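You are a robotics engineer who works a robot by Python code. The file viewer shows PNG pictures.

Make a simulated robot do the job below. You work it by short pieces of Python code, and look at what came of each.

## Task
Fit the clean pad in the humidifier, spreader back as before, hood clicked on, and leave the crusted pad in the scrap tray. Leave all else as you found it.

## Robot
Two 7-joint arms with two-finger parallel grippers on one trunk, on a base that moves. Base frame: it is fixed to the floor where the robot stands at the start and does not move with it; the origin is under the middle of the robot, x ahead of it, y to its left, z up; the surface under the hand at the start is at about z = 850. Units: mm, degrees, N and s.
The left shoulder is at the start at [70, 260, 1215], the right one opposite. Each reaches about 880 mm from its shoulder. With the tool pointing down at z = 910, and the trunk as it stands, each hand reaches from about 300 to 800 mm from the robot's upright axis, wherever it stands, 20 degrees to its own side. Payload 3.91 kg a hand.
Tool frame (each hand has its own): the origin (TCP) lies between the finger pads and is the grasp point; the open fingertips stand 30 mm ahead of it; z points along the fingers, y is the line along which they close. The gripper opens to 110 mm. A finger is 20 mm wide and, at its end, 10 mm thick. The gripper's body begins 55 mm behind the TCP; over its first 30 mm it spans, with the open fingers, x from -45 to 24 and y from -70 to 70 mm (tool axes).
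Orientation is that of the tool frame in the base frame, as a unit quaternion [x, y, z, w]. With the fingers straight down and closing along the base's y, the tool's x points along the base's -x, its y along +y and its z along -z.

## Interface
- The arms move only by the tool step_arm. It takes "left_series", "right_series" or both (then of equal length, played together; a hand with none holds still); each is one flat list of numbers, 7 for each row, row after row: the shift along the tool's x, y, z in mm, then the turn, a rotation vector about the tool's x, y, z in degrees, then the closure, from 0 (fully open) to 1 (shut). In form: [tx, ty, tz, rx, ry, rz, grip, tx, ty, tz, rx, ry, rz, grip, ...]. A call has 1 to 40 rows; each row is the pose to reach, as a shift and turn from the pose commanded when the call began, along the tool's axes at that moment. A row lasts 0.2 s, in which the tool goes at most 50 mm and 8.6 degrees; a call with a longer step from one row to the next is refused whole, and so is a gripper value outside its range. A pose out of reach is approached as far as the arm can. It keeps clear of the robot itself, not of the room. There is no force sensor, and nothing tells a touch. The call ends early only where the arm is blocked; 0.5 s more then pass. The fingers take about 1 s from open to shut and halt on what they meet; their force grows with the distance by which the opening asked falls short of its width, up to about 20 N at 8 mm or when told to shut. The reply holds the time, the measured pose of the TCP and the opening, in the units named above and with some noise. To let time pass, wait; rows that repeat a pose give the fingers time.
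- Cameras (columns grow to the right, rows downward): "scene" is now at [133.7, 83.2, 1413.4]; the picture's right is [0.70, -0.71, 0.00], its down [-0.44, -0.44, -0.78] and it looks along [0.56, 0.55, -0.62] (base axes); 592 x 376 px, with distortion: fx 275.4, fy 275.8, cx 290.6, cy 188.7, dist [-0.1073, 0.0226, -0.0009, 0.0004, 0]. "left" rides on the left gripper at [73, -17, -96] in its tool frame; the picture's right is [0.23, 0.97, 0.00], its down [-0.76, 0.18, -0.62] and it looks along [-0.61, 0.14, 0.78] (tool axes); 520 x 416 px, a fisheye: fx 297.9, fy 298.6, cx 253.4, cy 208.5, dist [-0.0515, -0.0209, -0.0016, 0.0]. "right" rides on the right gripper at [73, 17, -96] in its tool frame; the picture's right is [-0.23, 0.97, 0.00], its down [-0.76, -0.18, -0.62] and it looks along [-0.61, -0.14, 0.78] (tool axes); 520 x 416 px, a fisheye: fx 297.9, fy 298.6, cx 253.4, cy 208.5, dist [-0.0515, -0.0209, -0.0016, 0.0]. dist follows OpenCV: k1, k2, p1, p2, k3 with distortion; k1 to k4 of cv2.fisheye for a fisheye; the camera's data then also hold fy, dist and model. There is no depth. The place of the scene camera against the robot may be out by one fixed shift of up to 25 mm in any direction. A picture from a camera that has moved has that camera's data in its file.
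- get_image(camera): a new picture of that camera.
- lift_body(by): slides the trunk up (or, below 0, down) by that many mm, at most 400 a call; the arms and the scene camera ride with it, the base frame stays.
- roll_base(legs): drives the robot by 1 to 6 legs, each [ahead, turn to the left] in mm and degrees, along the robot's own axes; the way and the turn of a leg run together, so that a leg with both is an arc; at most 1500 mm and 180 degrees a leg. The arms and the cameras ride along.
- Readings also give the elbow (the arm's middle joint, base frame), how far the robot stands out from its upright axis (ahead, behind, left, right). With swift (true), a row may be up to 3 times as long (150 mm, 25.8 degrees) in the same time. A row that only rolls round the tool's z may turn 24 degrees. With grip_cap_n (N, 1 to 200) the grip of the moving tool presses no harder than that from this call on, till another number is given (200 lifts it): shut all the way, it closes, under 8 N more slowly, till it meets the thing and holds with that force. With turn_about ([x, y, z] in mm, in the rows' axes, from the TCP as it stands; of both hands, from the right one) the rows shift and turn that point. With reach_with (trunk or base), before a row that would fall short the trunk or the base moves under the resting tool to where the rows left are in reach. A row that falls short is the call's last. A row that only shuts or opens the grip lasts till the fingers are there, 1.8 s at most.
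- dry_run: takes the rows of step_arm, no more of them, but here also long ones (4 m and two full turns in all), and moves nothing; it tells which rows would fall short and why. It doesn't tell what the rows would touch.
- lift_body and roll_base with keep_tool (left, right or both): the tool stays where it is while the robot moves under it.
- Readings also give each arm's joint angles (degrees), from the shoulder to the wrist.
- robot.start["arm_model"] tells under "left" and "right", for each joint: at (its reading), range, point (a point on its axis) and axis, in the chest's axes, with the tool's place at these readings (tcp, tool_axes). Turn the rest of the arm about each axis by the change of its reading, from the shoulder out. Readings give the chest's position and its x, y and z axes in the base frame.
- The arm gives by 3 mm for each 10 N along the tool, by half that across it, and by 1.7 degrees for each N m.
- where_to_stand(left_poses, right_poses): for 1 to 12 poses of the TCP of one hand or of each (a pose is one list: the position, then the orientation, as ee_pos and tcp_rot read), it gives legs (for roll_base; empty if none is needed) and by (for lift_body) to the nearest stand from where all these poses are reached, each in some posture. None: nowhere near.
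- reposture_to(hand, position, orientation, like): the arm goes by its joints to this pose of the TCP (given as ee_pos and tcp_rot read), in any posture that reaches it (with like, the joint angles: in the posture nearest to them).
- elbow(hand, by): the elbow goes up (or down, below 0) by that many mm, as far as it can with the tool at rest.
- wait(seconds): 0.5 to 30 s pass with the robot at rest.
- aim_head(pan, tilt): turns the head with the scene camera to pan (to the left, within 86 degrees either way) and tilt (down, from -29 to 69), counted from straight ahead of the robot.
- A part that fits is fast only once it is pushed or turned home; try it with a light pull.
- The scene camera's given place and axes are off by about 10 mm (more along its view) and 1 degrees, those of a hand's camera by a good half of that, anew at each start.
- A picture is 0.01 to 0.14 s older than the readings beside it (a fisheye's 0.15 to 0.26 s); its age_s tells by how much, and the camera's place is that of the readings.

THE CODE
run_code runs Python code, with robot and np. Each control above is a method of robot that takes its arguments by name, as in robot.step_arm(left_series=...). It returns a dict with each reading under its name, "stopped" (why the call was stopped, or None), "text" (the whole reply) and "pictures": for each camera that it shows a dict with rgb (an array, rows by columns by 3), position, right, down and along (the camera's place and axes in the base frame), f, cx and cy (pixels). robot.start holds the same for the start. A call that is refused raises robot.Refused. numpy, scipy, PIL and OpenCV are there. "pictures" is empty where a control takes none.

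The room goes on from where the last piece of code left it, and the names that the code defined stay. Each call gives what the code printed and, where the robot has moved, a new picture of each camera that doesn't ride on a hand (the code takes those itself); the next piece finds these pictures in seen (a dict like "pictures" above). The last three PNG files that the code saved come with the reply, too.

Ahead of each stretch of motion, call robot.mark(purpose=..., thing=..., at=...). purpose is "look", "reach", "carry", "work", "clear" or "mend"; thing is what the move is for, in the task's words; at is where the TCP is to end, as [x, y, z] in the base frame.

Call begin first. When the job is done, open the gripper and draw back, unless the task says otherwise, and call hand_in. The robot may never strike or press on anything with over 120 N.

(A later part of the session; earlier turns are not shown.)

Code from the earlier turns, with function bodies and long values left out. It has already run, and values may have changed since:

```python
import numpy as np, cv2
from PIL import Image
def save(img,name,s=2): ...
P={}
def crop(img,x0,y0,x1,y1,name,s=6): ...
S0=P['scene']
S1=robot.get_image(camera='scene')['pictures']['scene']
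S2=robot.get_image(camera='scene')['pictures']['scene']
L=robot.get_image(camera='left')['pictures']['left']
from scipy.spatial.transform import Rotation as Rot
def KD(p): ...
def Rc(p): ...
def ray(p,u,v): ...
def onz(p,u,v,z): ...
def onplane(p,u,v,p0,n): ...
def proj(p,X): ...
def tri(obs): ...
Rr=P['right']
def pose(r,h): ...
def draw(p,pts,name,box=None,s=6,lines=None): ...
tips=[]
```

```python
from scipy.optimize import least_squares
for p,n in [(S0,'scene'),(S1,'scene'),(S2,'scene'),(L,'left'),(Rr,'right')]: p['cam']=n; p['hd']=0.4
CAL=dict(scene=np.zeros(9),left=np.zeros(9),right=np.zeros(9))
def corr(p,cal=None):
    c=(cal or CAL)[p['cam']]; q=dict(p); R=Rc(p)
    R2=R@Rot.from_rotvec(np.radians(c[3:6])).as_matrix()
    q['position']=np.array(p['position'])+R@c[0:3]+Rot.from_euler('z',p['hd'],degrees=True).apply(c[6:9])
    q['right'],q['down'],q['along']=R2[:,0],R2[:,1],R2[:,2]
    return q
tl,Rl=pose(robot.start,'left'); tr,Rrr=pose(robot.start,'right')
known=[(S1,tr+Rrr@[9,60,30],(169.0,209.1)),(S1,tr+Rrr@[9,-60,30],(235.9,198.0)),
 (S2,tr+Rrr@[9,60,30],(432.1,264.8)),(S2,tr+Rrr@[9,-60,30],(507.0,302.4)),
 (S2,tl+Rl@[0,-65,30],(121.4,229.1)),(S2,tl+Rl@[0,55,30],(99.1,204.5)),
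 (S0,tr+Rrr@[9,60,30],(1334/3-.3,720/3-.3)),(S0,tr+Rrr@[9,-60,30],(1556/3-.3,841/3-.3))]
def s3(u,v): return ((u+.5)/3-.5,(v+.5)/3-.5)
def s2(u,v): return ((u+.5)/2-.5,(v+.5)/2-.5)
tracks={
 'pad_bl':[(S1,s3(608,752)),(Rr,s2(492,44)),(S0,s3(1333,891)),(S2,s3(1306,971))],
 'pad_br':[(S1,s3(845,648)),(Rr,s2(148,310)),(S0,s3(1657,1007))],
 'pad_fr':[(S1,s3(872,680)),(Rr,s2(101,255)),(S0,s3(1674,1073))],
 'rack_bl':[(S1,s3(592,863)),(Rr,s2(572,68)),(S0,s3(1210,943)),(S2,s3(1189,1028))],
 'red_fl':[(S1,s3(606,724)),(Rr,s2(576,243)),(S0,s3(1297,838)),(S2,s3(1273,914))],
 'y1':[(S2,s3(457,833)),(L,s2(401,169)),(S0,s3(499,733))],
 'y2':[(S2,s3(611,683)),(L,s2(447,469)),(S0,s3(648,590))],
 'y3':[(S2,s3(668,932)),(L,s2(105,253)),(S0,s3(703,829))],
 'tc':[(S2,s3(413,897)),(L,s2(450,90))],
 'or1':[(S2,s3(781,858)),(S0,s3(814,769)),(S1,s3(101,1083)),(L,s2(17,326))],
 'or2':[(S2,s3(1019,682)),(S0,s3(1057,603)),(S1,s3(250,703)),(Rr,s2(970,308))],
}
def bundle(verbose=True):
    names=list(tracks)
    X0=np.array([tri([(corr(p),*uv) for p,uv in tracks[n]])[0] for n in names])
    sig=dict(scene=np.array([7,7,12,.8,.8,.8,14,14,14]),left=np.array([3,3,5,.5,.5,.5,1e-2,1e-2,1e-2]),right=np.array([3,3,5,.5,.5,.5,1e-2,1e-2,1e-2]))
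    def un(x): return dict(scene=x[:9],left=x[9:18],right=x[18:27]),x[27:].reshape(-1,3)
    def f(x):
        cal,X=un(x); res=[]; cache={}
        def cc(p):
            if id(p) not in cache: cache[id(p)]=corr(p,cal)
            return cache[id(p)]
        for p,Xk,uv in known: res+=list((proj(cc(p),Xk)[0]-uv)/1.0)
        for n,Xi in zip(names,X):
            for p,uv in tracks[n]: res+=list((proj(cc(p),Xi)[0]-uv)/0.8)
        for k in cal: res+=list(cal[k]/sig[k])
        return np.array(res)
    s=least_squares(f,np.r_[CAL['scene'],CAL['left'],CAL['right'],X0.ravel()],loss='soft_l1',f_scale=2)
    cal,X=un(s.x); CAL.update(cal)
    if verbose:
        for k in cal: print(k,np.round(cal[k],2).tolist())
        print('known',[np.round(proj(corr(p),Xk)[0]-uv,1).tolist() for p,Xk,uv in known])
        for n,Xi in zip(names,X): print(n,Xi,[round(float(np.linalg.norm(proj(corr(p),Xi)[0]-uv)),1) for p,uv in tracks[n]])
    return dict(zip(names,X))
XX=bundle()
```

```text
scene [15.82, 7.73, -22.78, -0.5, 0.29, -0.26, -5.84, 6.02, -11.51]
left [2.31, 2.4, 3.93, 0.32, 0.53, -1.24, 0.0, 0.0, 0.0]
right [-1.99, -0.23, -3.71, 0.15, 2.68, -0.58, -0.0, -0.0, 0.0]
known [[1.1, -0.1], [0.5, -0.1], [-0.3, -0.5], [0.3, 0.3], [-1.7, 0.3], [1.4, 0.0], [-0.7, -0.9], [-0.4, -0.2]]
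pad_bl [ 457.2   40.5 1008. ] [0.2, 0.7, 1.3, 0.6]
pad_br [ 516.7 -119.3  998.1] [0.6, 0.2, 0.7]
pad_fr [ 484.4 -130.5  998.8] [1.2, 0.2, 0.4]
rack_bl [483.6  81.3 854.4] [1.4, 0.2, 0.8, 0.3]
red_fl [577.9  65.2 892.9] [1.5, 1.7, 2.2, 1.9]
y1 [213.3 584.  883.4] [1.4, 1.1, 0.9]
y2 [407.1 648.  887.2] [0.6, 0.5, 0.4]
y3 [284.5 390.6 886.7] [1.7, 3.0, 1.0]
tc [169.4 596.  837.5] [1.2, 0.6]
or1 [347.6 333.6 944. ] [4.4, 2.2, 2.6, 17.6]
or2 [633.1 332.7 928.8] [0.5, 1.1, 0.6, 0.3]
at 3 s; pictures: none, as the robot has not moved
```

```python
tracks.pop('or1'); tracks.pop('or2')
XX=bundle()
c0,c1,c2,cL,cR=[corr(p) for p in (S0,S1,S2,L,Rr)]
for n,(u,v) in dict(cloth_bl=(745,597),cloth_br=(818,625),base_fr=(897,641),base_br=(962,578),base_fl=(735,555),tb_back1=(940,516),tb_back2=(1340,632),tb_front1=(600,868),tb_front2=(1100,1105)).items():
    print(n,onz(c0,*s3(u,v),850))
for n,(u,v) in dict(tf1=(530,1126),tf2=(1470,510),tb=(1198,321),tb2=(50,715),be1=(1010,630),be2=(1305,485),be3=(828,470)).items(): print(n,onz(c1,*s3(u,v),850))
print('cloth in left cam',onz(cL,288/2,505/2,850),onz(cL,398/2,513/2,850),onz(cL,453/2,545/2,850))
print('table edge left',onz(cL,450/2,90/2,850),onz(cL,513/2,565/2,850))
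print('tri',tri([(c0,*s3(818,625)),(cL,*s2(288,503))]),tri([(c0,*s3(745,597)),(cL,*s2(398,513))]))
a=np.array([0.96,0.28,0])
for u,v in [(722,90),(855,85),(770,80),(835,95)]:
    print('top',[onplane(c0,*s3(u,v),[x,560,0],a) for x in (480,520,560)])
crop(L['rgb'],100,220,270,300,'a.png',8)
crop(S0['rgb'],225,160,335,225,'b.png',12)
```

```text
scene [5.31, 4.36, -16.98, -0.76, 1.09, -0.52, -10.88, 2.92, -7.97]
left [-0.67, 0.81, 4.37, 0.12, -0.14, 0.26, 0.0, -0.0, -0.0]
right [-0.58, 1.6, -1.74, -0.28, 2.0, 0.04, 0.0, -0.0, 0.0]
known [[-0.1, 0.2], [-0.2, 0.3], [0.7, -0.1], [0.2, 0.3], [-0.9, 0.3], [1.3, -0.4], [0.5, -0.4], [-0.5, -0.2]]
pad_bl [ 461.6   40.5 1001.6] [0.8, 0.6, 0.8, 0.5]
pad_br [ 519.1 -122.5  995.9] [0.6, 0.1, 0.4]
pad_fr [ 486.3 -133.9  996.3] [1.1, 0.2, 0.3]
rack_bl [490.7  81.2 841.5] [0.7, 0.3, 0.8, 0.4]
red_fl [589.5  63.9 878.8] [1.6, 1.9, 2.4, 2.0]
y1 [211.7 581.3 885.4] [1.8, 1.3, 0.9]
y2 [402.3 639.  892.9] [0.3, 0.3, 0.4]
y3 [279.5 389.5 889.3] [0.4, 0.3, 0.1]
tc [168.9 594.6 838.6] [1.0, 0.5]
cloth_bl [490.2 605.2 850. ]
cloth_br [515.3 521.4 850. ]
base_fr [554.6 450.7 850. ]
base_br [674.5 467.3 850. ]
base_fl [526.5 667.6 850. ]
tb_back1 [744.1 558.  850. ]
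tb_back2 [888.2 134.3 850. ]
tb_front1 [214.3 439.9 850. ]
tb_front2 [340.6  78.5 850. ]
tf1 [313.  125.4 850. ]
tf2 [ 681.6 -951.3  850. ]
tb [1233.7 -908.3  850. ]
tb2 [740.7 573.1 850. ]
be1 [ 636.5 -314.1  850. ]
be2 [ 776.9 -770.   850. ]
be3 [ 943.  -205.9  850. ]
cloth in left cam [521.  512.2 850. ] [504.3 610.  850. ] [534.7 662.1 850. ]
table edge left [168.4 595.7 850. ] [551.  720.4 850. ]
tri (array([509. , 514.5, 858.1]), [0.5, 0.5]) (array([494.4, 608.1, 852. ]), [5.0, 5.0])
top [array([ 479.5,  561.8, 1324.4]), array([ 508.2,  600.4, 1317.5]), array([ 536.9,  639.1, 1310.5])]
top [array([ 507.5,  465.8, 1334.7]), array([ 538.4,  496.9, 1328.5]), array([ 569.3,  528. , 1322.4])]
top [array([ 490.2,  524.9, 1333. ]), array([ 519.8,  560.7, 1326.7]), array([ 549.4,  596.5, 1320.4])]
top [array([ 503.6,  479.2, 1327.9]), array([ 534.2,  511.4, 1321.2]), array([ 564.8,  543.6, 1314.6])]
at 3 s; pictures: a.png, b.png
```

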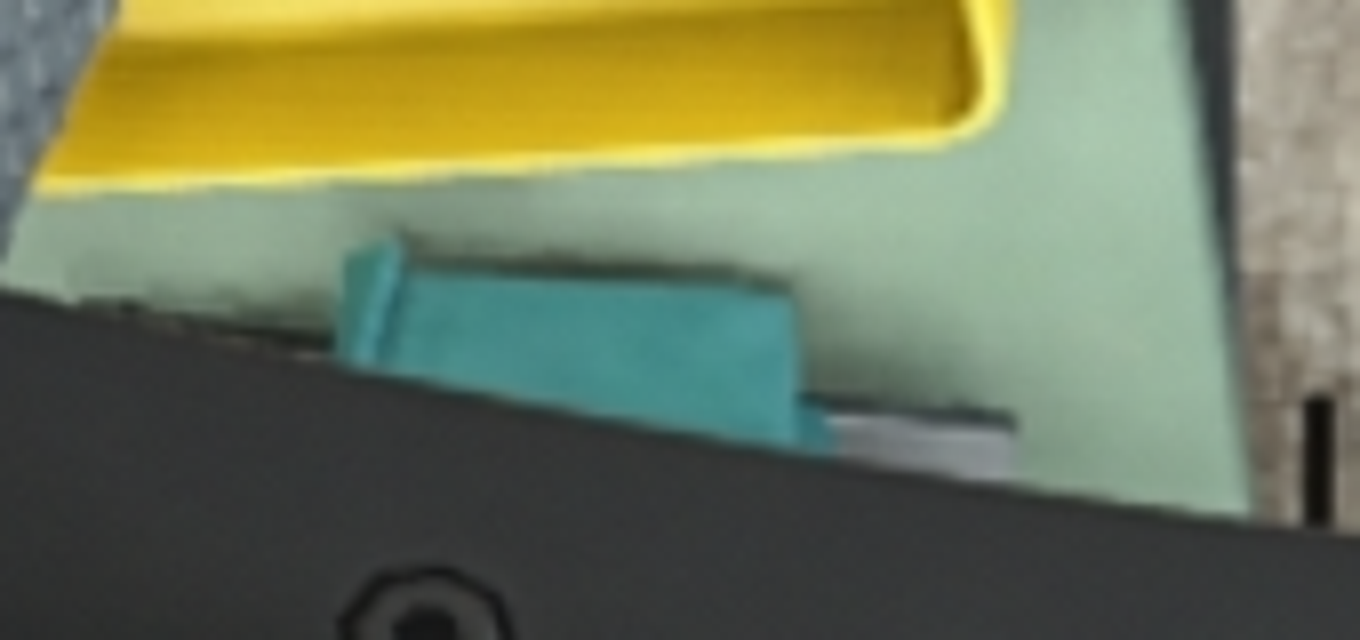

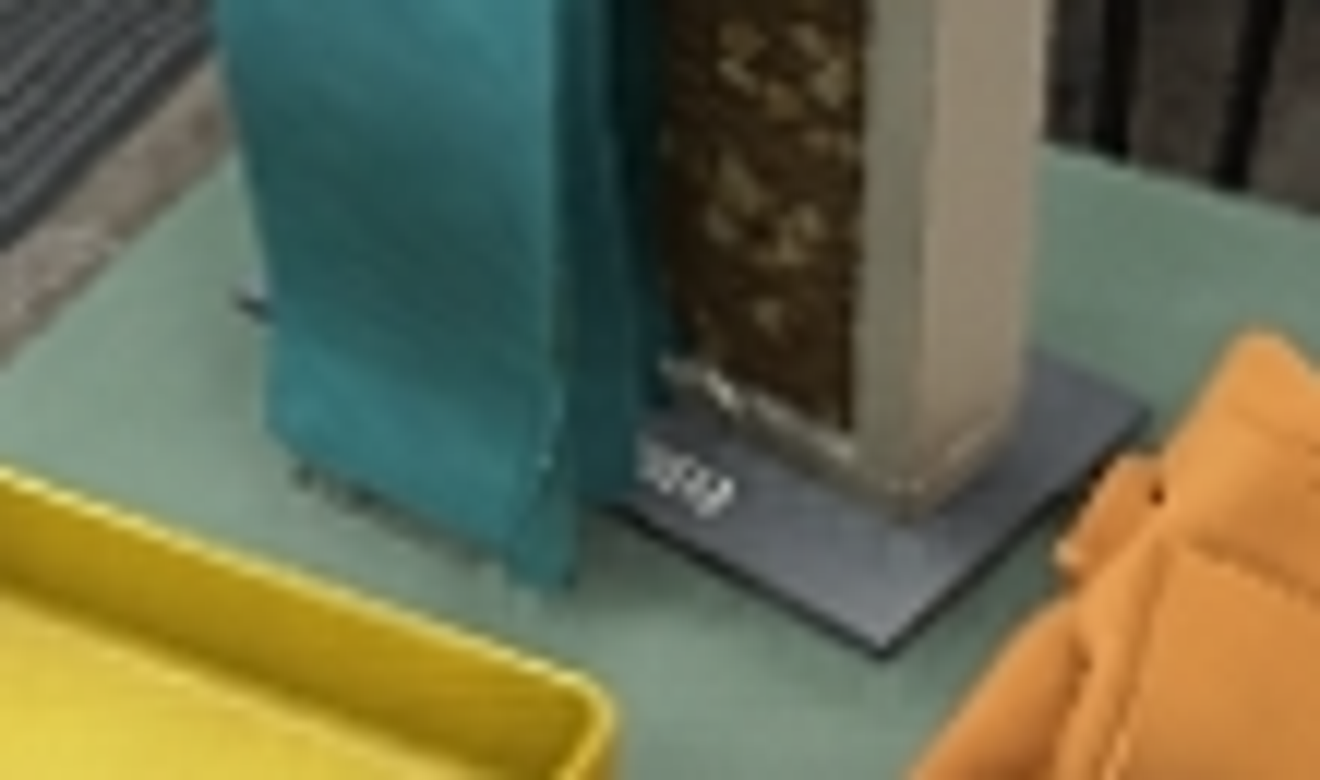

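```python
for z in (0,150,300):
    print(z,[onz(cL,*s2(u,v),z)[:2] for u,v in [(76,10),(90,55),(130,82),(170,86),(230,62),(290,8)]])
def topmap(ps,z,x0,x1,y0,y1,res=1.5,name='a.png',grid=100):
    xs=np.arange(x1,x0,-res); ys=np.arange(y1,y0,-res)
    G=np.stack(np.meshgrid(xs,ys,indexing='ij'),-1).reshape(-1,2); G=np.c_[G,np.full(len(G),z)]
    out=np.zeros((len(xs),len(ys),3),np.uint8); best=np.full(len(G),-1.)
    for p in ps:
        q=proj(p,G); d=G-p['position']; ca=(d@p['along'])/np.linalg.norm(d,axis=1)
        H,W=p['rgb'].shape[:2]
        ok=(q[:,0]>0)&(q[:,0]<W-1)&(q[:,1]>0)&(q[:,1]<H-1)&(ca>0.5)&(ca>best)
        im=cv2.remap(p['rgb'],q[:,0].reshape(len(xs),-1).astype(np.float32),q[:,1].reshape(len(xs),-1).astype(np.float32),cv2.INTER_CUBIC)
        m=ok.reshape(len(xs),-1); out[m]=im[m]; best[ok]=ca[ok]
    for x in np.arange(np.ceil(x0/grid)*grid,x1,grid):
        i=int(round((x1-x)/res)); cv2.line(out,(0,i),(out.shape[1],i),(255,255,255),1); cv2.putText(out,str(int(x)),(2,i-2),0,.45,(255,0,255),1)
    for y in np.arange(np.ceil(y0/grid)*grid,y1,grid):
        j=int(round((y1-y)/res)); cv2.line(out,(j,0),(j,out.shape[0]),(255,255,255),1); cv2.putText(out,str(int(y)),(j+2,12),0,.45,(255,0,255),1)
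    Image.fromarray(out).save(name)
topmap([c0,c1],848,100,1100,-700,850,1.2)
# hood corners
n_h=np.array([np.cos(np.radians(7.5)),np.sin(np.radians(7.5)),0]); t_h=np.array([-n_h[1],n_h[0],0])
def c10(u,v): return (215+(u+.5)/10-.5,130+(v+.5)/10-.5)
fb=onz(c2,*c10(740,1015),855); bb=onz(c2,*c10(830,945),855); print('body bottom corners',fb,bb)
for nm,uv in dict(hood_fr=(752,475),hood_br=(868,388),hood_fr_low=(752,518),body_top_fr=(750,518),body_top_br=(850,455)).items():
    print(nm,onplane(c2,*c10(*uv),fb-4*t_h,t_h))
print('knob',[onz(c2,*c10(538,322),z) for z in (1050,1060,1070)])
print('hood back edge near cloth',[onz(c2,*c10(555,275),z) for z in (1050,1060,1070)])
print('hood front edge near cloth',[onz(c2,*c10(490,372),z) for z in (1050,1060,1070)])
```

```text
0 [array([  45., -471.]), array([ 195.2, -375. ]), array([ 286.4, -219.1]), array([304.8, -94.4]), array([252.1,  58.6]), array([127.1, 177.5])]
150 [array([  55.2, -333.2]), array([ 186.4, -249.4]), array([ 266.1, -113.2]), array([282.1,  -4.2]), array([236.1, 129.4]), array([126.9, 233.2])]
300 [array([  65.4, -195.4]), array([ 177.6, -123.7]), array([245.7,  -7.3]), array([259.5,  85.9]), array([220.2, 200.1]), array([126.7, 288.9])]
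body bottom corners [587.9 476.  855. ] [630.8 476.7 855. ]
hood_fr [ 583.3  471.4 1049.4]
hood_br [ 639.7  478.8 1049.1]
hood_fr_low [ 583.7  471.5 1036. ]
body_top_fr [ 582.8  471.3 1036.5]
body_top_br [ 631.7  477.8 1031.7]
knob [array([ 603.4,  570.5, 1050. ]), array([ 590.5,  557.1, 1060. ]), array([ 577.5,  543.7, 1070. ])]
hood back edge near cloth [array([ 627.3,  587.5, 1050. ]), array([ 613.7,  573.6, 1060. ]), array([ 600.1,  559.7, 1070. ])]
hood front edge near cloth [array([ 574. ,  559.6, 1050. ]), array([ 561.8,  546.4, 1060. ]), array([ 549.7,  533.3, 1070. ])]
at 3 s; pictures: a.png
```

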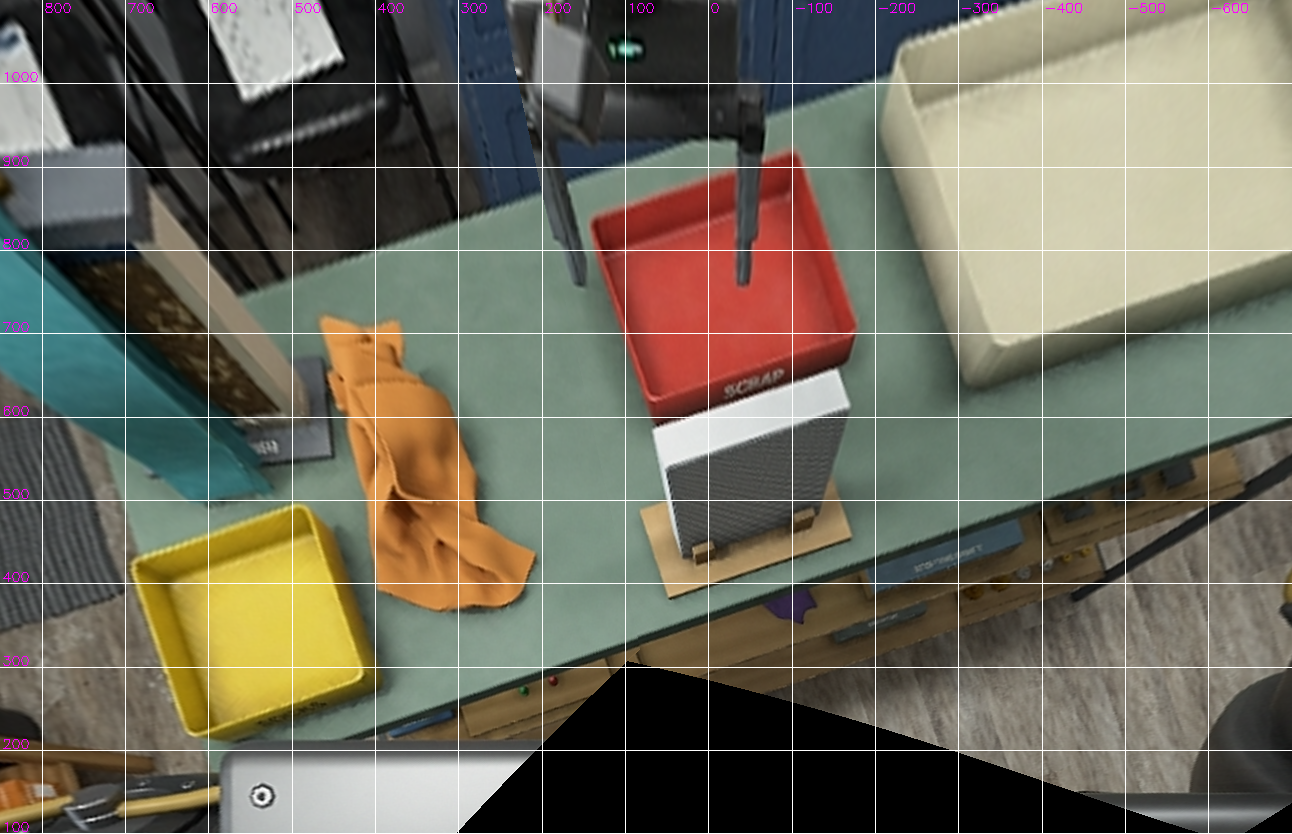

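```python
AM=robot.start['arm_model']
def rodr(a,t):
    K=np.array([[0,-a[2],a[1]],[a[2],0,-a[0]],[-a[1],a[0],0]]); return np.eye(3)+np.sin(t)*K+(1-np.cos(t))*K@K
def fk(h,q,full=False):
    m=AM[h]; R=np.eye(3); t=np.zeros(3); pts=[]; axs=[]
    for i in range(7):
        a=np.array(m['axis'][i]); a=a/np.linalg.norm(a); p=np.array(m['point'][i])
        pts.append(R@p+t); axs.append(R@a)
        Ri=rodr(a,np.radians(q[i]-m['at'][i])); t=R@(p-Ri@p)+t; R=R@Ri
    T=R@np.array(m['tcp'])+t; RR=R@np.array(m['tool_axes']).T
    return (T,RR,np.array(pts),np.array(axs)) if full else (T,RR)
def Rz(d): return Rot.from_euler('z',d,degrees=True).as_matrix()
def Rdown(yaw): return Rz(yaw)@np.diag([-1.,1,-1])
def ik(h,T,R,q0,n=60):
    rg=np.array(AM[h]['range']); q=np.array(q0,float); mid=rg.mean(1); hw=(rg[:,1]-rg[:,0])/2
    for it in range(n):
        t,r,pts,axs=fk(h,q,True)
        e=np.r_[T-t,200*Rot.from_matrix(R@r.T).as_rotvec()]
        J=np.r_[np.cross(axs,t-pts).T,200*axs.T]
        Jp=J.T@np.linalg.inv(J@J.T+100*np.eye(6))
        g=-((q-mid)/hw)**5*0.15*(it<n-10)
        dq=np.degrees(Jp@e+(np.eye(7)-Jp@J)@g); s=np.abs(dq).max()
        if s>15: dq*=15/s
        q=np.clip(q+dq,rg[:,0]+1,rg[:,1]-1)
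    t,r=fk(h,q); err=np.linalg.norm(T-t)+200*Rot.from_matrix(R@r.T).magnitude()
    return q,err,np.minimum(q-rg[:,0],rg[:,1]-q).min()
A_=np.array([0.944,0.33,0]); L_=np.array([-0.33,0.944,0])
def evalst(a,l,hd,cz,poses,q0,h='right'):
    o=a*A_+l*L_+[0,0,cz]; Rb=Rz(hd); q=np.array(q0); out=[]
    for T,R in poses:
        q,e,m=ik(h,Rb.T@(np.array(T)-o),Rb.T@R,q); out.append((q.round(0),round(e,1),round(m)))
    return out
q0=robot.start['right_joint angles']
for flip in (0,180):
  poses=[([603,567,1035],Rdown(97.5-flip)),([603,567,1240],Rdown(97.5-flip)),([600,180,880],Rdown(105-flip)),([720,-20,990],Rdown(109-flip)),([490,-45,980],Rdown(109-flip))]
  for (a,l,hd,cz) in [(30,100,60,1330),(30,150,70,1330),(30,200,50,1330),(30,50,75,1330)]:
    print(flip,a,l,hd,cz)
    for o in evalst(a,l,hd,cz,poses,q0): print('   ',o)
```

```text
0 30 100 60 1330
    (array([ 128.,   -2., -146.,   80.,   16.,   60., -171.]), np.float64(557.8), 1)
    (array([ 148.,   -2., -146.,   85.,   24.,   70., -171.]), np.float64(513.8), 1)
    (array([ 111.,   49., -146.,  102.,  -29.,   20., -171.]), np.float64(557.5), 1)
    (array([ 169.,   26., -146.,  118.,   -6.,   90., -171.]), np.float64(813.4), 1)
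    (array([ 107.,  117., -123.,  143.,  -83.,  -17., -171.]), np.float64(454.3), 1)
0 30 150 70 1330
    (array([ 132.,   17., -146.,   92.,  -11.,   52., -171.]), np.float64(529.1), 1)
    (array([ 157.,   13., -146.,  102.,  -14.,   61., -171.]), np.float64(473.1), 1)
    (array([  94.,   92., -139.,  111.,  -46.,  -15., -171.]), np.float64(424.3), 1)
    (array([ -65.,  120.,  -73.,   86.,   63.,   11., -171.]), np.float64(430.5), 1)
    (array([ -50.,  109.,  -88.,  135.,   55.,  -20., -171.]), np.float64(558.4), 1)
0 30 200 50 1330
    (array([ 129.,   -7., -146.,   84.,   20.,   59., -171.]), np.float64(561.1), 1)
    (array([ 149.,   -7., -146.,   89.,   29.,   68., -171.]), np.float64(506.7), 1)
    (array([ 117.,   37., -146.,   98.,  -22.,   37., -171.]), np.float64(663.2), 1)
    (array([ 169.,   37., -146.,  105.,   20.,  101., -171.]), np.float64(835.6), 1)
    (array([ 117.,  105., -129.,  129.,  -83.,   -8., -171.]), np.float64(544.1), 1)
0 30 50 75 1330
    (array([ 131.,   14., -146.,   86.,   -3.,   58., -171.]), np.float64(549.7), 1)
    (array([ 156.,    9., -146.,   99.,   -7.,   64., -171.]), np.float64(487.8), 1)
    (array([ 103.,   82., -146.,  112.,  -43.,  -12., -171.]), np.float64(417.3), 1)
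    (array([ -13.,  118.,  -78.,  105.,    2.,   12., -171.]), np.float64(444.3), 1)
    (array([  44.,  122., -121.,  143.,  -18.,  -29., -171.]), np.float64(496.3), 1)
180 30 100 60 1330
    (array([  94.,    6., -141.,   30.,  -63.,   45.,  -94.]), np.float64(0.0), 6)
    (array([ 117.,    2., -146.,   38.,  -60.,   71.,  -90.]), np.float64(161.3), 1)
    (array([  63.,   71.,  -96.,  105.,  -62.,  -16., -104.]), np.float64(0.0), 22)
    (array([  34.,  101.,  -65.,   96.,  -59.,    6., -140.]), np.float64(0.0), 25)
    (array([  23.,  112.,  -85.,  141.,  -31.,  -25., -122.]), np.float64(0.0), 3)
180 30 150 70 1330
    (array([  98.,   40., -117.,   66.,  -73.,   14.,  -91.]), np.float64(0.0), 11)
    (array([ 125.,   32., -137.,   63.,  -81.,   38.,  -96.]), np.float64(0.0), 3)
    (array([  47.,   91.,  -93.,  110.,  -45.,  -14., -112.]), np.float64(0.0), 34)
    (array([   9.,  114.,  -87.,   94.,  -12.,   20., -132.]), np.float64(0.0), 33)
    (array([ -10.,  113., -108.,  133.,   27.,  -15., -145.]), np.float64(0.0), 11)
180 30 200 50 1330
    (array([  95.,    6., -130.,   35.,  -69.,   35., -103.]), np.float64(0.0), 15)
    (array([ 117.,    0., -146.,   39.,  -67.,   66., -101.]), np.float64(89.1), 1)
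    (array([  66.,   69.,  -98.,   99.,  -62.,  -13., -118.]), np.float64(0.0), 22)
    (array([  67.,   89.,  -83.,   77.,  -74.,    3., -161.]), np.float64(0.0), 10)
    (array([  38.,  111.,  -86.,  130.,  -43.,  -13., -135.]), np.float64(0.0), 14)
180 30 50 75 1330
    (array([  96.,   31., -120.,   47.,  -73.,   22.,  -94.]), np.float64(0.0), 11)
    (array([ 118.,   21., -146.,   41.,  -81.,   51., -102.]), np.float64(6.9), 1)
    (array([ 50.,  86., -92., 113., -51., -17., -99.]), np.float64(0.0), 31)
    (array([  22.,  116.,  -88.,  105.,  -24.,   11., -128.]), np.float64(0.0), 31)
    (array([  15.,  114., -113.,  143.,    7.,  -30., -137.]), np.float64(6.3), 1)
at 3 s; pictures: none, as the robot has not moved
```

```python
def ikbest(h,T,R,seeds):
    best=None
    for s in seeds:
        q,e,m=ik(h,T,R,s,50)
        sc=m if e<1 else -e
        if best is None or sc>best[0]: best=(sc,q)
    return best
res=[]
import time; t0=time.time()
for a in (35,):
  for l in (100,160,220,280):
    for hd in (55,70,85):
      for cz in (1280,1400):
        poses=[([603,560,1000],Rdown(-82.5)),([603,560,1200],Rdown(-82.5)),([600,180,880],Rdown(-82)),([720,-20,990],Rdown(-71)),([490,-45,980],Rdown(-71)),([490,-45,1100],Rdown(-71))]
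        o=evalst(a,l,hd,cz,poses,[90,40,-115,70,-60,15,-90])
        sc=[(m if e<1 else -int(e)) for q,e,m in o]
        res.append((min(sc),a,l,hd,cz,sc,[int(q[3]) for q,e,m in o],[int(q[6]) for q,e,m in o]))
for r_ in sorted(res,reverse=True)[:10]: print(r_)
print(time.time()-t0)
```

```text
(10, 35, 220, 55, 1400, [16, 10, 36, 14, 23, 12], [46, 62, 93, 74, 121, 132], [-105, -96, -118, -158, -142, -141])
(7, 35, 280, 55, 1400, [17, 10, 41, 7, 28, 22], [59, 72, 90, 62, 112, 122], [-103, -95, -125, -165, -144, -144])
(7, 35, 160, 70, 1400, [16, 7, 43, 42, 20, 8], [62, 74, 101, 87, 124, 136], [-95, -88, -109, -128, -142, -148])
(6, 35, 220, 70, 1400, [16, 6, 46, 46, 29, 18], [72, 83, 98, 76, 115, 126], [-95, -89, -114, -123, -141, -147])
(6, 35, 220, 55, 1280, [12, 8, 19, 24, 12, 6], [60, 56, 108, 86, 132, 136], [-97, -101, -110, -148, -141, -139])
(4, 35, 280, 55, 1280, [12, 6, 23, 29, 21, 4], [71, 67, 105, 78, 122, 126], [-96, -101, -119, -143, -145, -145])
(4, 35, 160, 55, 1400, [16, 11, 32, 21, 16, 4], [27, 46, 93, 82, 128, 140], [-101, -98, -111, -151, -135, -129])
(3, 35, 280, 70, 1400, [16, 3, 50, 45, 34, 22], [79, 90, 94, 59, 103, 113], [-97, -91, -117, -111, -137, -142])
(3, 35, 160, 70, 1280, [11, 3, 27, 26, 8, 4], [72, 68, 117, 96, 136, 140], [-89, -94, -103, -136, -147, -150])
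(2, 35, 100, 85, 1400, [16, 2, 39, 42, 20, 7], [70, 80, 105, 87, 124, 137], [-91, -85, -100, -109, -143, -155])
7.168597221374512
at 3 s; pictures: none, as the robot has not moved
```

```python
def simbase(h,T,R,q,path):
    for (x,y,hd,cz) in path:
        Rb=Rz(hd); q,e,m=ik(h,Rb.T@(np.array(T)-[x,y,cz]),Rb.T@R,q); _,_,pts,_=fk(h,q,True)
        print(h,(x,y,hd),q.round(0),round(e,1),round(m),'elbow',Rb@pts[3]+[x,y,cz])
path=[(0,0,hd,1414) for hd in (0,25,50,75,100)]+[(-20,110,100,1414),(-40,220,100,1414),(-40,220,80,1414),(-40,220,60,1414)]
simbase('right',[527,25,1294],Rdown(-82),robot.start['right_joint angles'],path)
simbase('right',[500,60,1200],Rdown(-82),robot.start['right_joint angles'],path)
simbase('left',[194,636,1292],Rdown(0),robot.start['left_joint angles'],path)
for nm,uv in dict(sidetable_leg=(395,825),doorbottom=(565,510),corner=(617,475),mat=(575,685)).items(): print(nm,onz(c2,*s3(*uv),0))
print('chair legs',onz(c1,*s3(230,622),0),onz(c1,*s3(418,560),0),'cabinet',onz(c1,*s3(1195,315),0))
```

```text
right (0, 0, 0) [ 123.   -8. -116.   80.  -65.   38. -100.] 0.0 15 elbow [ 388.5 -180.9 1604.5]
right (0, 0, 25) [ 126.   26. -117.  111.  -69.   27.  -81.] 0.0 15 elbow [ 497.3 -212.  1612. ]
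right (0, 0, 50) [ 142.   61. -123.  137.  -83.   26.  -68.] 0.6 1 elbow [ 578.8 -211.4 1565.2]
right (0, 0, 75) [102.  34.  77. 136. -83. 114.  73.] 386.6 1 elbow [ 571.6  219.7 1483.3]
right (0, 0, 100) [108.  74.  63. 123. -83. 114.  74.] 385.3 1 elbow [ 598.4  246.2 1451.3]
right (-20, 110, 100) [ 93.  93.  71. 104. -74. 114.  75.] 422.5 1 elbow [ 603.6  240.7 1421.8]
right (-40, 220, 100) [ 52. 128. 146.  76. -83. 114.  62.] 363.1 1 elbow [ 524.3  176.3 1544. ]
right (-40, 220, 80) [ 82.  77.  78. 100. -70. 114.  75.] 437.2 1 elbow [ 608.2  235.2 1412.6]
right (-40, 220, 60) [113.  47.  80. 112. -83. 114.  59.] 394.5 1 elbow [ 585.3  189.  1512. ]
right (0, 0, 0) [ 111.  -11. -114.   82.  -65.   25.  -94.] 0.0 12 elbow [ 414.4 -157.4 1535.9]
right (0, 0, 25) [ 113.   21. -115.  113.  -67.   14.  -73.] 0.0 17 elbow [ 526.8 -163.2 1546. ]
right (0, 0, 50) [ 120.   56. -118.  139.  -76.    8.  -57.] 0.0 5 elbow [ 608.2 -143.5 1518.7]
right (0, 0, 75) [ 17. 125. -40. 143. -52.   0. -67.] 111.2 1 elbow [ 569.8 -117.7 1614.5]
right (0, 0, 100) [   9.  145. -119.  143.    8.   -3. -112.] 51.5 1 elbow [ 493.3   94.2 1700. ]
right (-20, 110, 100) [  18.  143. -146.  136.   17.    6. -130.] 0.0 1 elbow [ 481.5  152.1 1683.9]
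right (-40, 220, 100) [  34.  146. -146.  121.    5.   17. -140.] 120.8 1 elbow [ 460.2  184.6 1651.3]
right (-40, 220, 80) [  -4.  135. -128.  135.   30.    8. -133.] 0.0 9 elbow [ 510.7  192.4 1662.9]
right (-40, 220, 60) [  11.  139.  -70.  141.  -24.    3. -112.] 0.0 3 elbow [ 433.9  -19.4 1678.2]
left (0, 0, 0) [ 27. 133. -48. 118. -60.  27.  98.] 0.0 14 elbow [ -22.1  551.3 1639.2]
left (0, 0, 25) [-26. 132.  15. 108. -61.  30. 106.] 0.0 15 elbow [ -33.8  574.7 1633.2]
left (0, 0, 50) [-61. 146.  59.  78. -77.  30.  92.] 122.3 1 elbow [-109.8  568.2 1559.9]
left (0, 0, 75) [-65. 146.  67.  72. -72.  30.  93.] 467.4 1 elbow [-335.6  476.9 1542.6]
left (0, 0, 100) [-65. 146.  77.  84. -66.  22. 104.] 740.0 1 elbow [-504.2  289.4 1547.4]
left (-20, 110, 100) [-64. 146.  81.  98. -65.  19. 118.] 689.7 1 elbow [-523.4  397.4 1552.5]
left (-40, 220, 100) [-59. 146.  85. 113. -59.  16. 135.] 663.1 1 elbow [-540.5  492.1 1582.5]
left (-40, 220, 80) [-62. 146.  81. 107. -67.  21. 132.] 487.7 1 elbow [-415.6  657.3 1562.9]
left (-40, 220, 60) [-62. 146.  79. 108. -72.  23. 134.] 283.4 1 elbow [-243.6  759.6 1562.5]
sidetable_leg [ 283.2 1550.     0. ]
doorbottom [1272.  2472.3    0. ]
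corner [1545.4 2560.4    0. ]
mat [ 805.7 1656.6    0. ]
chair legs [1893.9 1141.5    0. ] [2029.5  688.1    0. ] cabinet [ 2961.  -2268.5     0. ]
at 3 s; pictures: none, as the robot has not moved
```

```python
def Rlean(ndeg,lean):
    # fingers close along n (heading ndeg); tool leans so that it points toward +t by 'lean' degrees
    n=Rz(ndeg)@[1,0,0]; t=Rz(ndeg)@[0,1,0]; c,s=np.cos(np.radians(lean)),np.sin(np.radians(lean))
    z=s*t+c*np.array([0,0,-1.]); y=n; x=np.cross(y,z); return np.stack([x,y,z],1)
print(np.round(Rlean(7.5,0)-Rdown(-82.5),3).max())
def ev2(x,y,hd,cz,poses,q0,h='right'):
    o=np.array([x,y,cz]); Rb=Rz(hd); q=np.array(q0); out=[]
    for T,R in poses:
        q,e,m=ik(h,Rb.T@(np.array(T)-o),Rb.T@R,q); out.append((q.round(0),round(e,1),round(m)))
    return out
res=[]
for lean in (20,35,50):
  for hd in (55,65,75):
    d=30/np.cos(np.radians(hd-19.3)); x,y=d*np.cos(np.radians(hd)),d*np.sin(np.radians(hd))
    for cz in (1220,1320,1420):
        poses=[([603,560,1000],Rlean(7.5,lean)),([603,560,1200],Rlean(7.5,lean)),([600,180,880],Rlean(7.5,lean)),([720,-20,990],Rlean(19,lean)),([490,-45,980],Rlean(19,lean)),([490,-45,1100],Rlean(19,lean))]
        o=ev2(x,y,hd,cz,poses,[90,30,-115,60,-60,15,-90])
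        sc=[(m if e<1 else -int(e)) for q,e,m in o]
        res.append((min(sc),lean,hd,cz,sc,[int(q[3]) for q,e,m in o],[int(q[5]) for q,e,m in o],[int(q[6]) for q,e,m in o]))
for r_ in sorted(res,reverse=True)[:14]: print(r_)
robot.mark(purpose='look',thing='room for the left arm before turning',at=[194,636,1092])
r=robot.aim_head(pan=85,tilt=25)
S3=robot.get_image(camera='scene')['pictures']['scene']; S3['cam']='scene'; S3['hd']=0.4
save(S3['rgb'],'scene.png',2)
```

```text
0.0
(17, 50, 65, 1420, [58, 43, 51, 35, 30, 17], [63, 82, 88, 66, 109, 127], [2, -5, 9, 47, 20, 25], [-106, -96, -121, -105, -142, -145])
(14, 50, 55, 1420, [40, 44, 47, 40, 28, 14], [42, 66, 85, 74, 114, 130], [11, 0, 8, 49, 17, 19], [-108, -99, -125, -132, -144, -142])
(14, 35, 75, 1420, [51, 27, 48, 22, 22, 14], [73, 87, 96, 70, 113, 129], [-4, -4, -2, 30, 7, 17], [-100, -88, -115, -100, -143, -150])
(8, 50, 65, 1320, [57, 34, 38, 36, 20, 8], [76, 83, 106, 82, 124, 136], [-3, -2, 3, 47, 23, 35], [-101, -89, -120, -105, -145, -145])
(8, 35, 65, 1420, [48, 28, 49, 49, 24, 8], [56, 72, 95, 83, 120, 136], [1, 0, -4, 35, 3, 9], [-104, -91, -119, -123, -145, -148])
(7, 35, 75, 1320, [39, 20, 31, 29, 14, 7], [83, 86, 113, 85, 127, 137], [-6, 4, -5, 36, 14, 30], [-94, -83, -114, -106, -149, -151])
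(6, 35, 55, 1420, [25, 30, 50, 31, 21, 6], [27, 52, 90, 82, 123, 138], [17, 8, -5, 31, -1, 2], [-105, -97, -122, -141, -143, -138])
(5, 50, 75, 1220, [47, 23, 24, 24, 6, 5], [95, 91, 120, 87, 127, 131], [-6, 3, 7, 61, 42, 56], [-91, -82, -118, -112, -148, -139])
(5, 50, 65, 1220, [46, 27, 24, 31, 9, 5], [82, 79, 120, 93, 135, 139], [-4, 6, 1, 54, 32, 49], [-94, -84, -115, -111, -145, -137])
(5, 50, 55, 1320, [50, 36, 41, 43, 16, 5], [59, 67, 103, 87, 128, 139], [3, 3, 1, 48, 18, 26], [-104, -94, -122, -129, -143, -137])
(5, 20, 75, 1420, [33, 17, 43, 47, 20, 5], [62, 76, 101, 87, 124, 139], [-2, 6, -12, 23, -10, 0], [-98, -85, -110, -116, -145, -152])
(4, 35, 75, 1220, [29, 14, 19, 19, 9, 4], [87, 80, 125, 96, 135, 138], [-3, 14, -3, 50, 26, 47], [-87, -82, -113, -128, -150, -145])
(2, 50, 55, 1220, [46, 31, 28, 40, 6, 2], [67, 62, 116, 95, 138, 142], [1, 11, -2, 50, 24, 39], [-98, -89, -114, -125, -137, -117])
(1, 35, 65, 1320, [38, 23, 33, 38, 10, 1], [68, 72, 111, 94, 134, 143], [-2, 8, -8, 38, 7, 20], [-97, -86, -114, -122, -147, -144])
at 5 s; pictures: scene, scene.png
```

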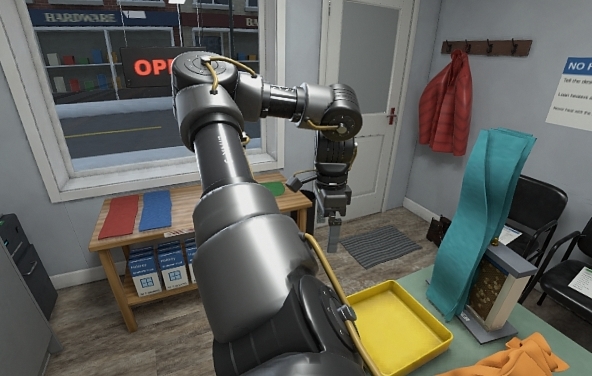

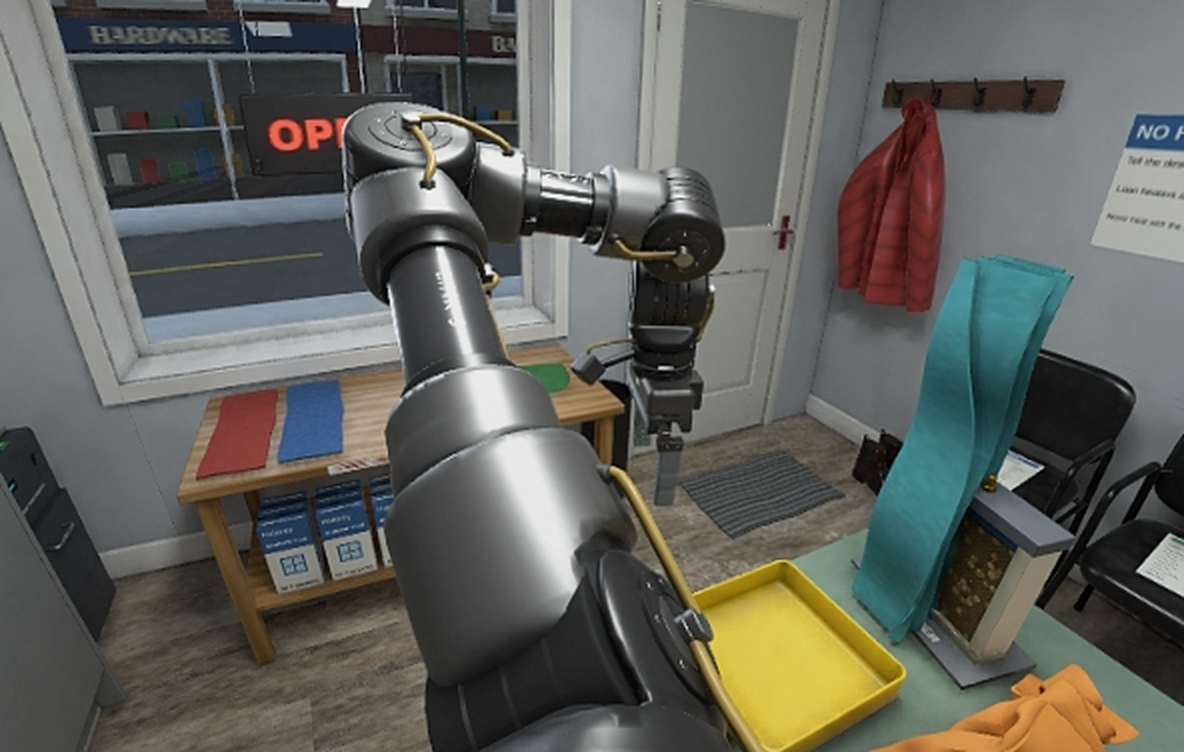

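```python
from scipy.spatial.transform import Slerp
c3=corr(S3)
print('side table leg',onz(c3,*s2(265,663),0),'grey cab',onz(c3,*s2(122,700),0),onz(c3,*s2(75,750),0),'black cab',onz(c3,*s2(98,640),0))
def interp(T0,R0,T1,R1,n):
    s=Slerp([0,1],Rot.from_matrix([R0,R1])); return [(np.array(T0)+(np.array(T1)-np.array(T0))*k/n,s(k/n).as_matrix()) for k in range(1,n+1)]
for tgt,ln in [([590,120,1230],45),([560,60,1230],35)]:
    q=np.array(q0); cz=1405
    for T,R in interp([527,25,1284],Rdown(0),tgt,Rlean(7.5,ln),8):
        q,e,m=ik('right',T-[0,0,cz],R,q,30); print(q.round(0),round(e,1),round(m))
    simbase('right',tgt,Rlean(7.5,ln),q,[(0,0,hd,cz) for hd in range(0,70,10)]+[(17,42,68,cz)])
```

```text
side table leg [-755.3 1207.4    0. ] grey cab [-1121.4  1091.8     0. ] [-1159.4   953.1     0. ] black cab [-1325.3  1298.      0. ]
[ 128.  -11. -132.   80.  -39.   48. -161.] 0.0 11
[ 123.   -9. -129.   75.  -40.   50. -154.] 0.0 14
[ 119.   -7. -125.   72.  -41.   50. -147.] 0.0 16
[ 114.   -5. -121.   69.  -42.   48. -139.] 0.0 18
[ 110.   -3. -115.   67.  -43.   45. -132.] 0.0 20
[ 105.   -0. -109.   67.  -43.   41. -124.] 0.0 23
[ 100.    2. -103.   67.  -43.   35. -117.] 0.0 25
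[  95.    3.  -98.   68.  -43.   28. -109.] 0.0 26
right (0, 0, 0) [  95.    3.  -97.   68.  -44.   28. -110.] 0.0 26 elbow [ 448.3 -251.1 1434.5]
right (0, 0, 10) [  93.   19.  -92.   82.  -46.   19. -106.] 0.0 38 elbow [ 492.1 -275.7 1422.1]
right (0, 0, 20) [  91.   35.  -88.   95.  -49.   13. -102.] 0.0 35 elbow [ 528.2 -289.2 1410. ]
right (0, 0, 30) [ 88.  51. -84. 107. -50.   8. -98.] 0.0 34 elbow [ 555.6 -295.7 1400.4]
right (0, 0, 40) [ 85.  67. -79. 116. -51.   6. -95.] 0.0 28 elbow [ 572.4 -298.  1394.4]
right (0, 0, 50) [ 78.  84. -73. 124. -50.   6. -94.] 0.0 20 elbow [ 575.8 -299.1 1398.7]
right (0, 0, 60) [ 67. 103. -70. 130. -41.   9. -95.] 0.0 14 elbow [ 562.5 -297.7 1436.2]
right (17, 42, 68) [  68.  125.  -82.  135.  -31.   14. -102.] 0.0 9 elbow [ 520.2 -278.8 1480.8]
[ 128.  -10. -131.   82.  -42.   46. -162.] 0.0 10
[ 124.   -7. -127.   79.  -44.   46. -155.] 0.0 16
[ 120.   -4. -123.   78.  -46.   45. -147.] 0.0 19
[ 116.   -1. -118.   77.  -48.   42. -140.] 0.0 22
[ 112.    2. -113.   77.  -50.   39. -132.] 0.0 25
[ 108.    4. -108.   78.  -51.   34. -123.] 0.0 27
[ 104.    7. -103.   79.  -51.   29. -115.] 0.0 30
[ 100.   10.  -98.   81.  -51.   23. -106.] 0.0 33
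right (0, 0, 0) [  99.   10.  -98.   81.  -51.   23. -106.] 0.0 33 elbow [ 443.7 -293.8 1462.6]
right (0, 0, 10) [  98.   25.  -95.   95.  -53.   16. -101.] 0.0 31 elbow [ 484.5 -312.  1453.4]
right (0, 0, 20) [ 97.  40. -93. 106. -55.  11. -96.] 0.0 29 elbow [ 518.8 -321.5 1443.9]
right (0, 0, 30) [ 97.  55. -90. 117. -58.   8. -92.] 0.0 26 elbow [ 544.6 -325.2 1433.7]
right (0, 0, 40) [ 96.  71. -87. 126. -61.   7. -89.] 0.0 18 elbow [ 559.7 -325.4 1421.2]
right (0, 0, 50) [ 88.  88. -76. 133. -63.   8. -88.] 0.0 11 elbow [ 560.5 -324.3 1410.6]
right (0, 0, 60) [ 67. 109. -64. 138. -52.  10. -91.] 0.0 6 elbow [ 536.8 -325.1 1455.5]
right (17, 42, 68) [  71.  133.  -77.  142.  -45.   16. -101.] 0.0 2 elbow [ 478.7 -306.3 1488.2]
at 5 s; pictures: none, as the robot has not moved
```

```python
CMD={}; GRIP=dict(left=0.,right=0.); LAST={'r':r}
def sync(r,hs=('left','right')):
    for h in hs: CMD[h]=pose(r,h)
    LAST['r']=r
def g_of(mm): return float(np.clip(1-mm/110.,0,1))
def plan(h,wps,v=40,w=7,blend=30,ease=True):
    T0,R0=CMD[h]; Ts=[np.array(T0)];Rs=[R0];Gs=[GRIP[h]]
    for wp in wps:
        Ts.append(np.array(wp[0],float)); Rs.append(Rs[-1] if len(wp)<2 or wp[1] is None else wp[1]); Gs.append(Gs[-1] if len(wp)<3 or wp[2] is None else wp[2])
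    cost=[max(np.linalg.norm(Ts[i+1]-Ts[i])/v,np.degrees(Rot.from_matrix(Rs[i].T@Rs[i+1]).magnitude())/w,1e-3) for i in range(len(wps))]
    S=np.r_[0,np.cumsum(cost)]; sl=Slerp(S,Rot.from_matrix(Rs)); Ts=np.array(Ts)
    lin=lambda s:np.array([np.interp(s,S,Ts[:,k]) for k in range(3)])
    tot=S[-1]; n=int(np.ceil(tot+(1.5 if ease else 0)-1e-6)); n=max(n,1)
    wt=np.ones(n)
    if ease and n>=3: wt[0]=.55; wt[-1]=.35; wt[-2]=.75 if n>3 else 1
    ss=np.cumsum(wt)/wt.sum()*tot; out=[]
    for s in ss:
        s=min(s,tot); b=min(blend/v,s,tot-s)
        T=np.mean([lin(u) for u in np.linspace(s-b,s+b,9)],0)
        out.append((T,sl(s).as_matrix(),float(np.interp(s,S,Gs))))
    return out
def rows(h,seq):
    T0,R0=CMD[h]; o=[]
    for T,R,g in seq: o+=list(R0.T@(T-T0))+list(np.degrees(Rot.from_matrix(R0.T@R).as_rotvec()))+[g]
    return [float(x) for x in o]
def brief(r,h='right'):
    T,R=pose(r,h); d=T-CMD[h][0]; e=np.degrees(Rot.from_matrix(R@CMD[h][1].T).as_rotvec())
    print(h,'pos',T,'off cmd',d,'rot off',e,'open',r[h+'_opening'],'q',np.array(r[h+'_joint angles']).round(0),'elbow',r[h+'_elbow'],'chest z',r['chest position'][2],'stopped',r['stopped'])
def run(h,seq,**kw):
    r=robot.step_arm(**{h+'_series':rows(h,seq)},**kw); LAST['r']=r
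    CMD[h]=(seq[-1][0],seq[-1][1]); GRIP[h]=seq[-1][2]; brief(r,h)
    if r['stopped'] or 'short' in r['text']: print(r['text'])
    return r
def go(h,wps,v=40,w=7,blend=30,ease=True,**kw): return run(h,plan(h,wps,v,w,blend,ease),**kw)
def dry(h,wps,v=40,w=7):
    t=robot.dry_run(**{h+'_series':rows(h,plan(h,wps,v,w))}); print(t['text'][:900]); return t
def grip(h,g,**kw): return run(h,[(CMD[h][0],CMD[h][1],g)],**kw)
def shot(c):
    p=robot.get_image(camera=c)['pictures'][c]; p['cam']=c; ax=LAST['r']['chest axes']; p['hd']=np.degrees(np.arctan2(ax[0][1],ax[0][0])); p['r']=LAST['r']; return p
robot.mark(purpose='reach',thing='humidifier hood',at=[600,150,1230])
r=robot.lift_body(by=190); sync(r); brief(r)
dry('right',[([600,150,1230],Rlean(7.5,45))])
```

```text
right pos [ 526.3   26.6 1284. ] off cmd [0. 0. 0.] rot off [0. 0. 0.] open 110.1 q [ 133.  -13. -135.   85.  -36.   46. -167.] elbow [351.4, -155.4, 1639.2] chest z 1405.1 stopped None
every row is in reach
at 8 s; pictures: scene
```

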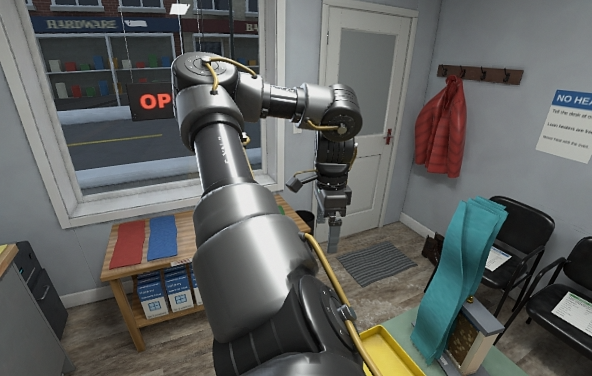

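```python
S4=shot('scene')
r=go('right',[([600,150,1230],Rlean(7.5,45))])
R1=shot('right'); save(R1['rgb'],'right.png',2)
crop(S4['rgb'],400,180,530,376,'a.png',6)
```

```text
right pos [ 600.6  147.7 1231.6] off cmd [ 0.6 -2.3  1.6] rot off [ 0.2 -0.4  0.2] open 110.1 q [  97.   -2. -103.   61.  -37.   33. -106.] elbow [444.7, -217.3, 1443.2] chest z 1405.2 stopped None
at 11 s; pictures: scene, right.png, a.png
```

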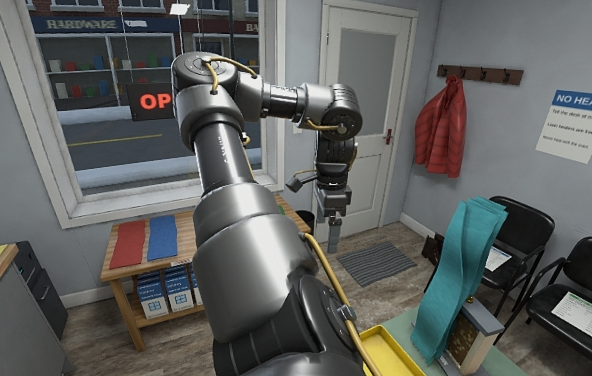

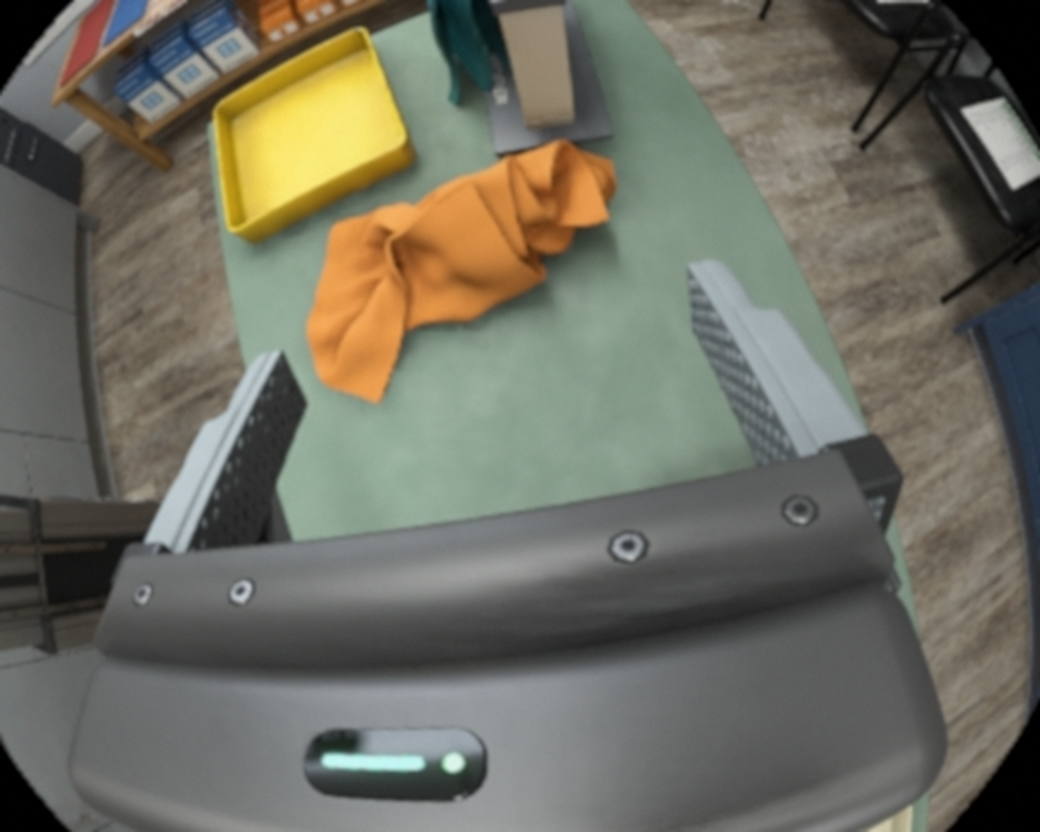

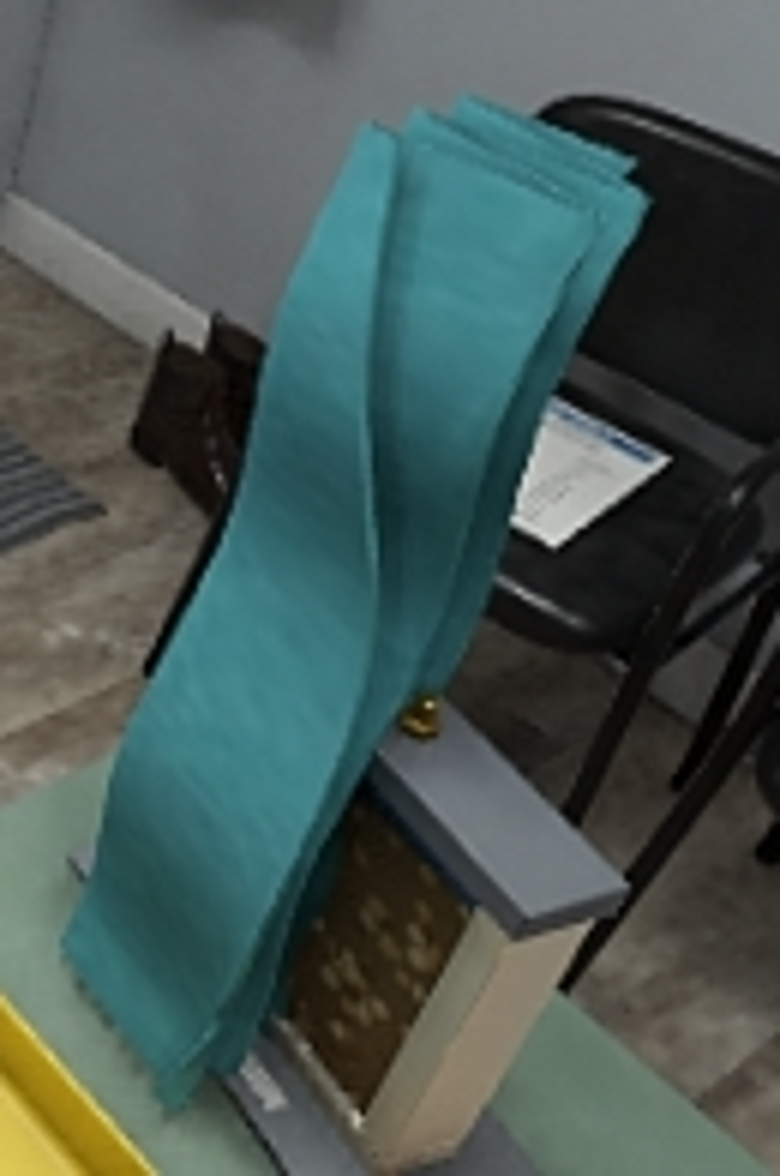

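```python
robot.mark(purpose='reach',thing='humidifier hood',at=[600,150,1230])
r=robot.roll_base(legs=[[28,68]],keep_tool='right'); print(r['text']); sync(r)
r=robot.aim_head(pan=-32,tilt=42); sync(r)
S5=shot('scene'); save(S5['rgb'],'scene.png',3)
R2=shot('right'); save(R2['rgb'],'right.png',2)
```

```text
clock: 21.6
left_ee_pos: [-495.1, 432.2, 1282.7]
left_tcp_rot: [-0.561, 0.828, -0.001, 0.001]
left_opening: 109.8
left_joint angles: [37.9, 126.0, -44.2, 117.4, -76.2, 24.4, 96.3]
left_elbow: [-526.1, 194.4, 1581.9]
right_ee_pos: [600.2, 151.1, 1229.6]
right_tcp_rot: [0.605, 0.697, 0.253, -0.29]
right_opening: 110.1
right_joint angles: [102.8, 114.4, -92.4, 134.0, -55.3, 9.1, -95.5]
right_elbow: [572.7, -266.4, 1375.4]
trunk travel left (down, up): [-916.0, 24.0]
robot x, y, heading: [22.2, 17.3, 68.2]
stands out: [397.0, 284.0, 706.0, 682.0]
chest position: [20.5, 14.8, 1406.1]
chest axes: [[0.3722, 0.9282, 0.0002], [-0.9282, 0.3722, -0.0001], [-0.0001, -0.0002, 1.0]]
head pan, tilt: [85.1, 25.0]
at 24 s; pictures: scene, scene.png, right.png
```

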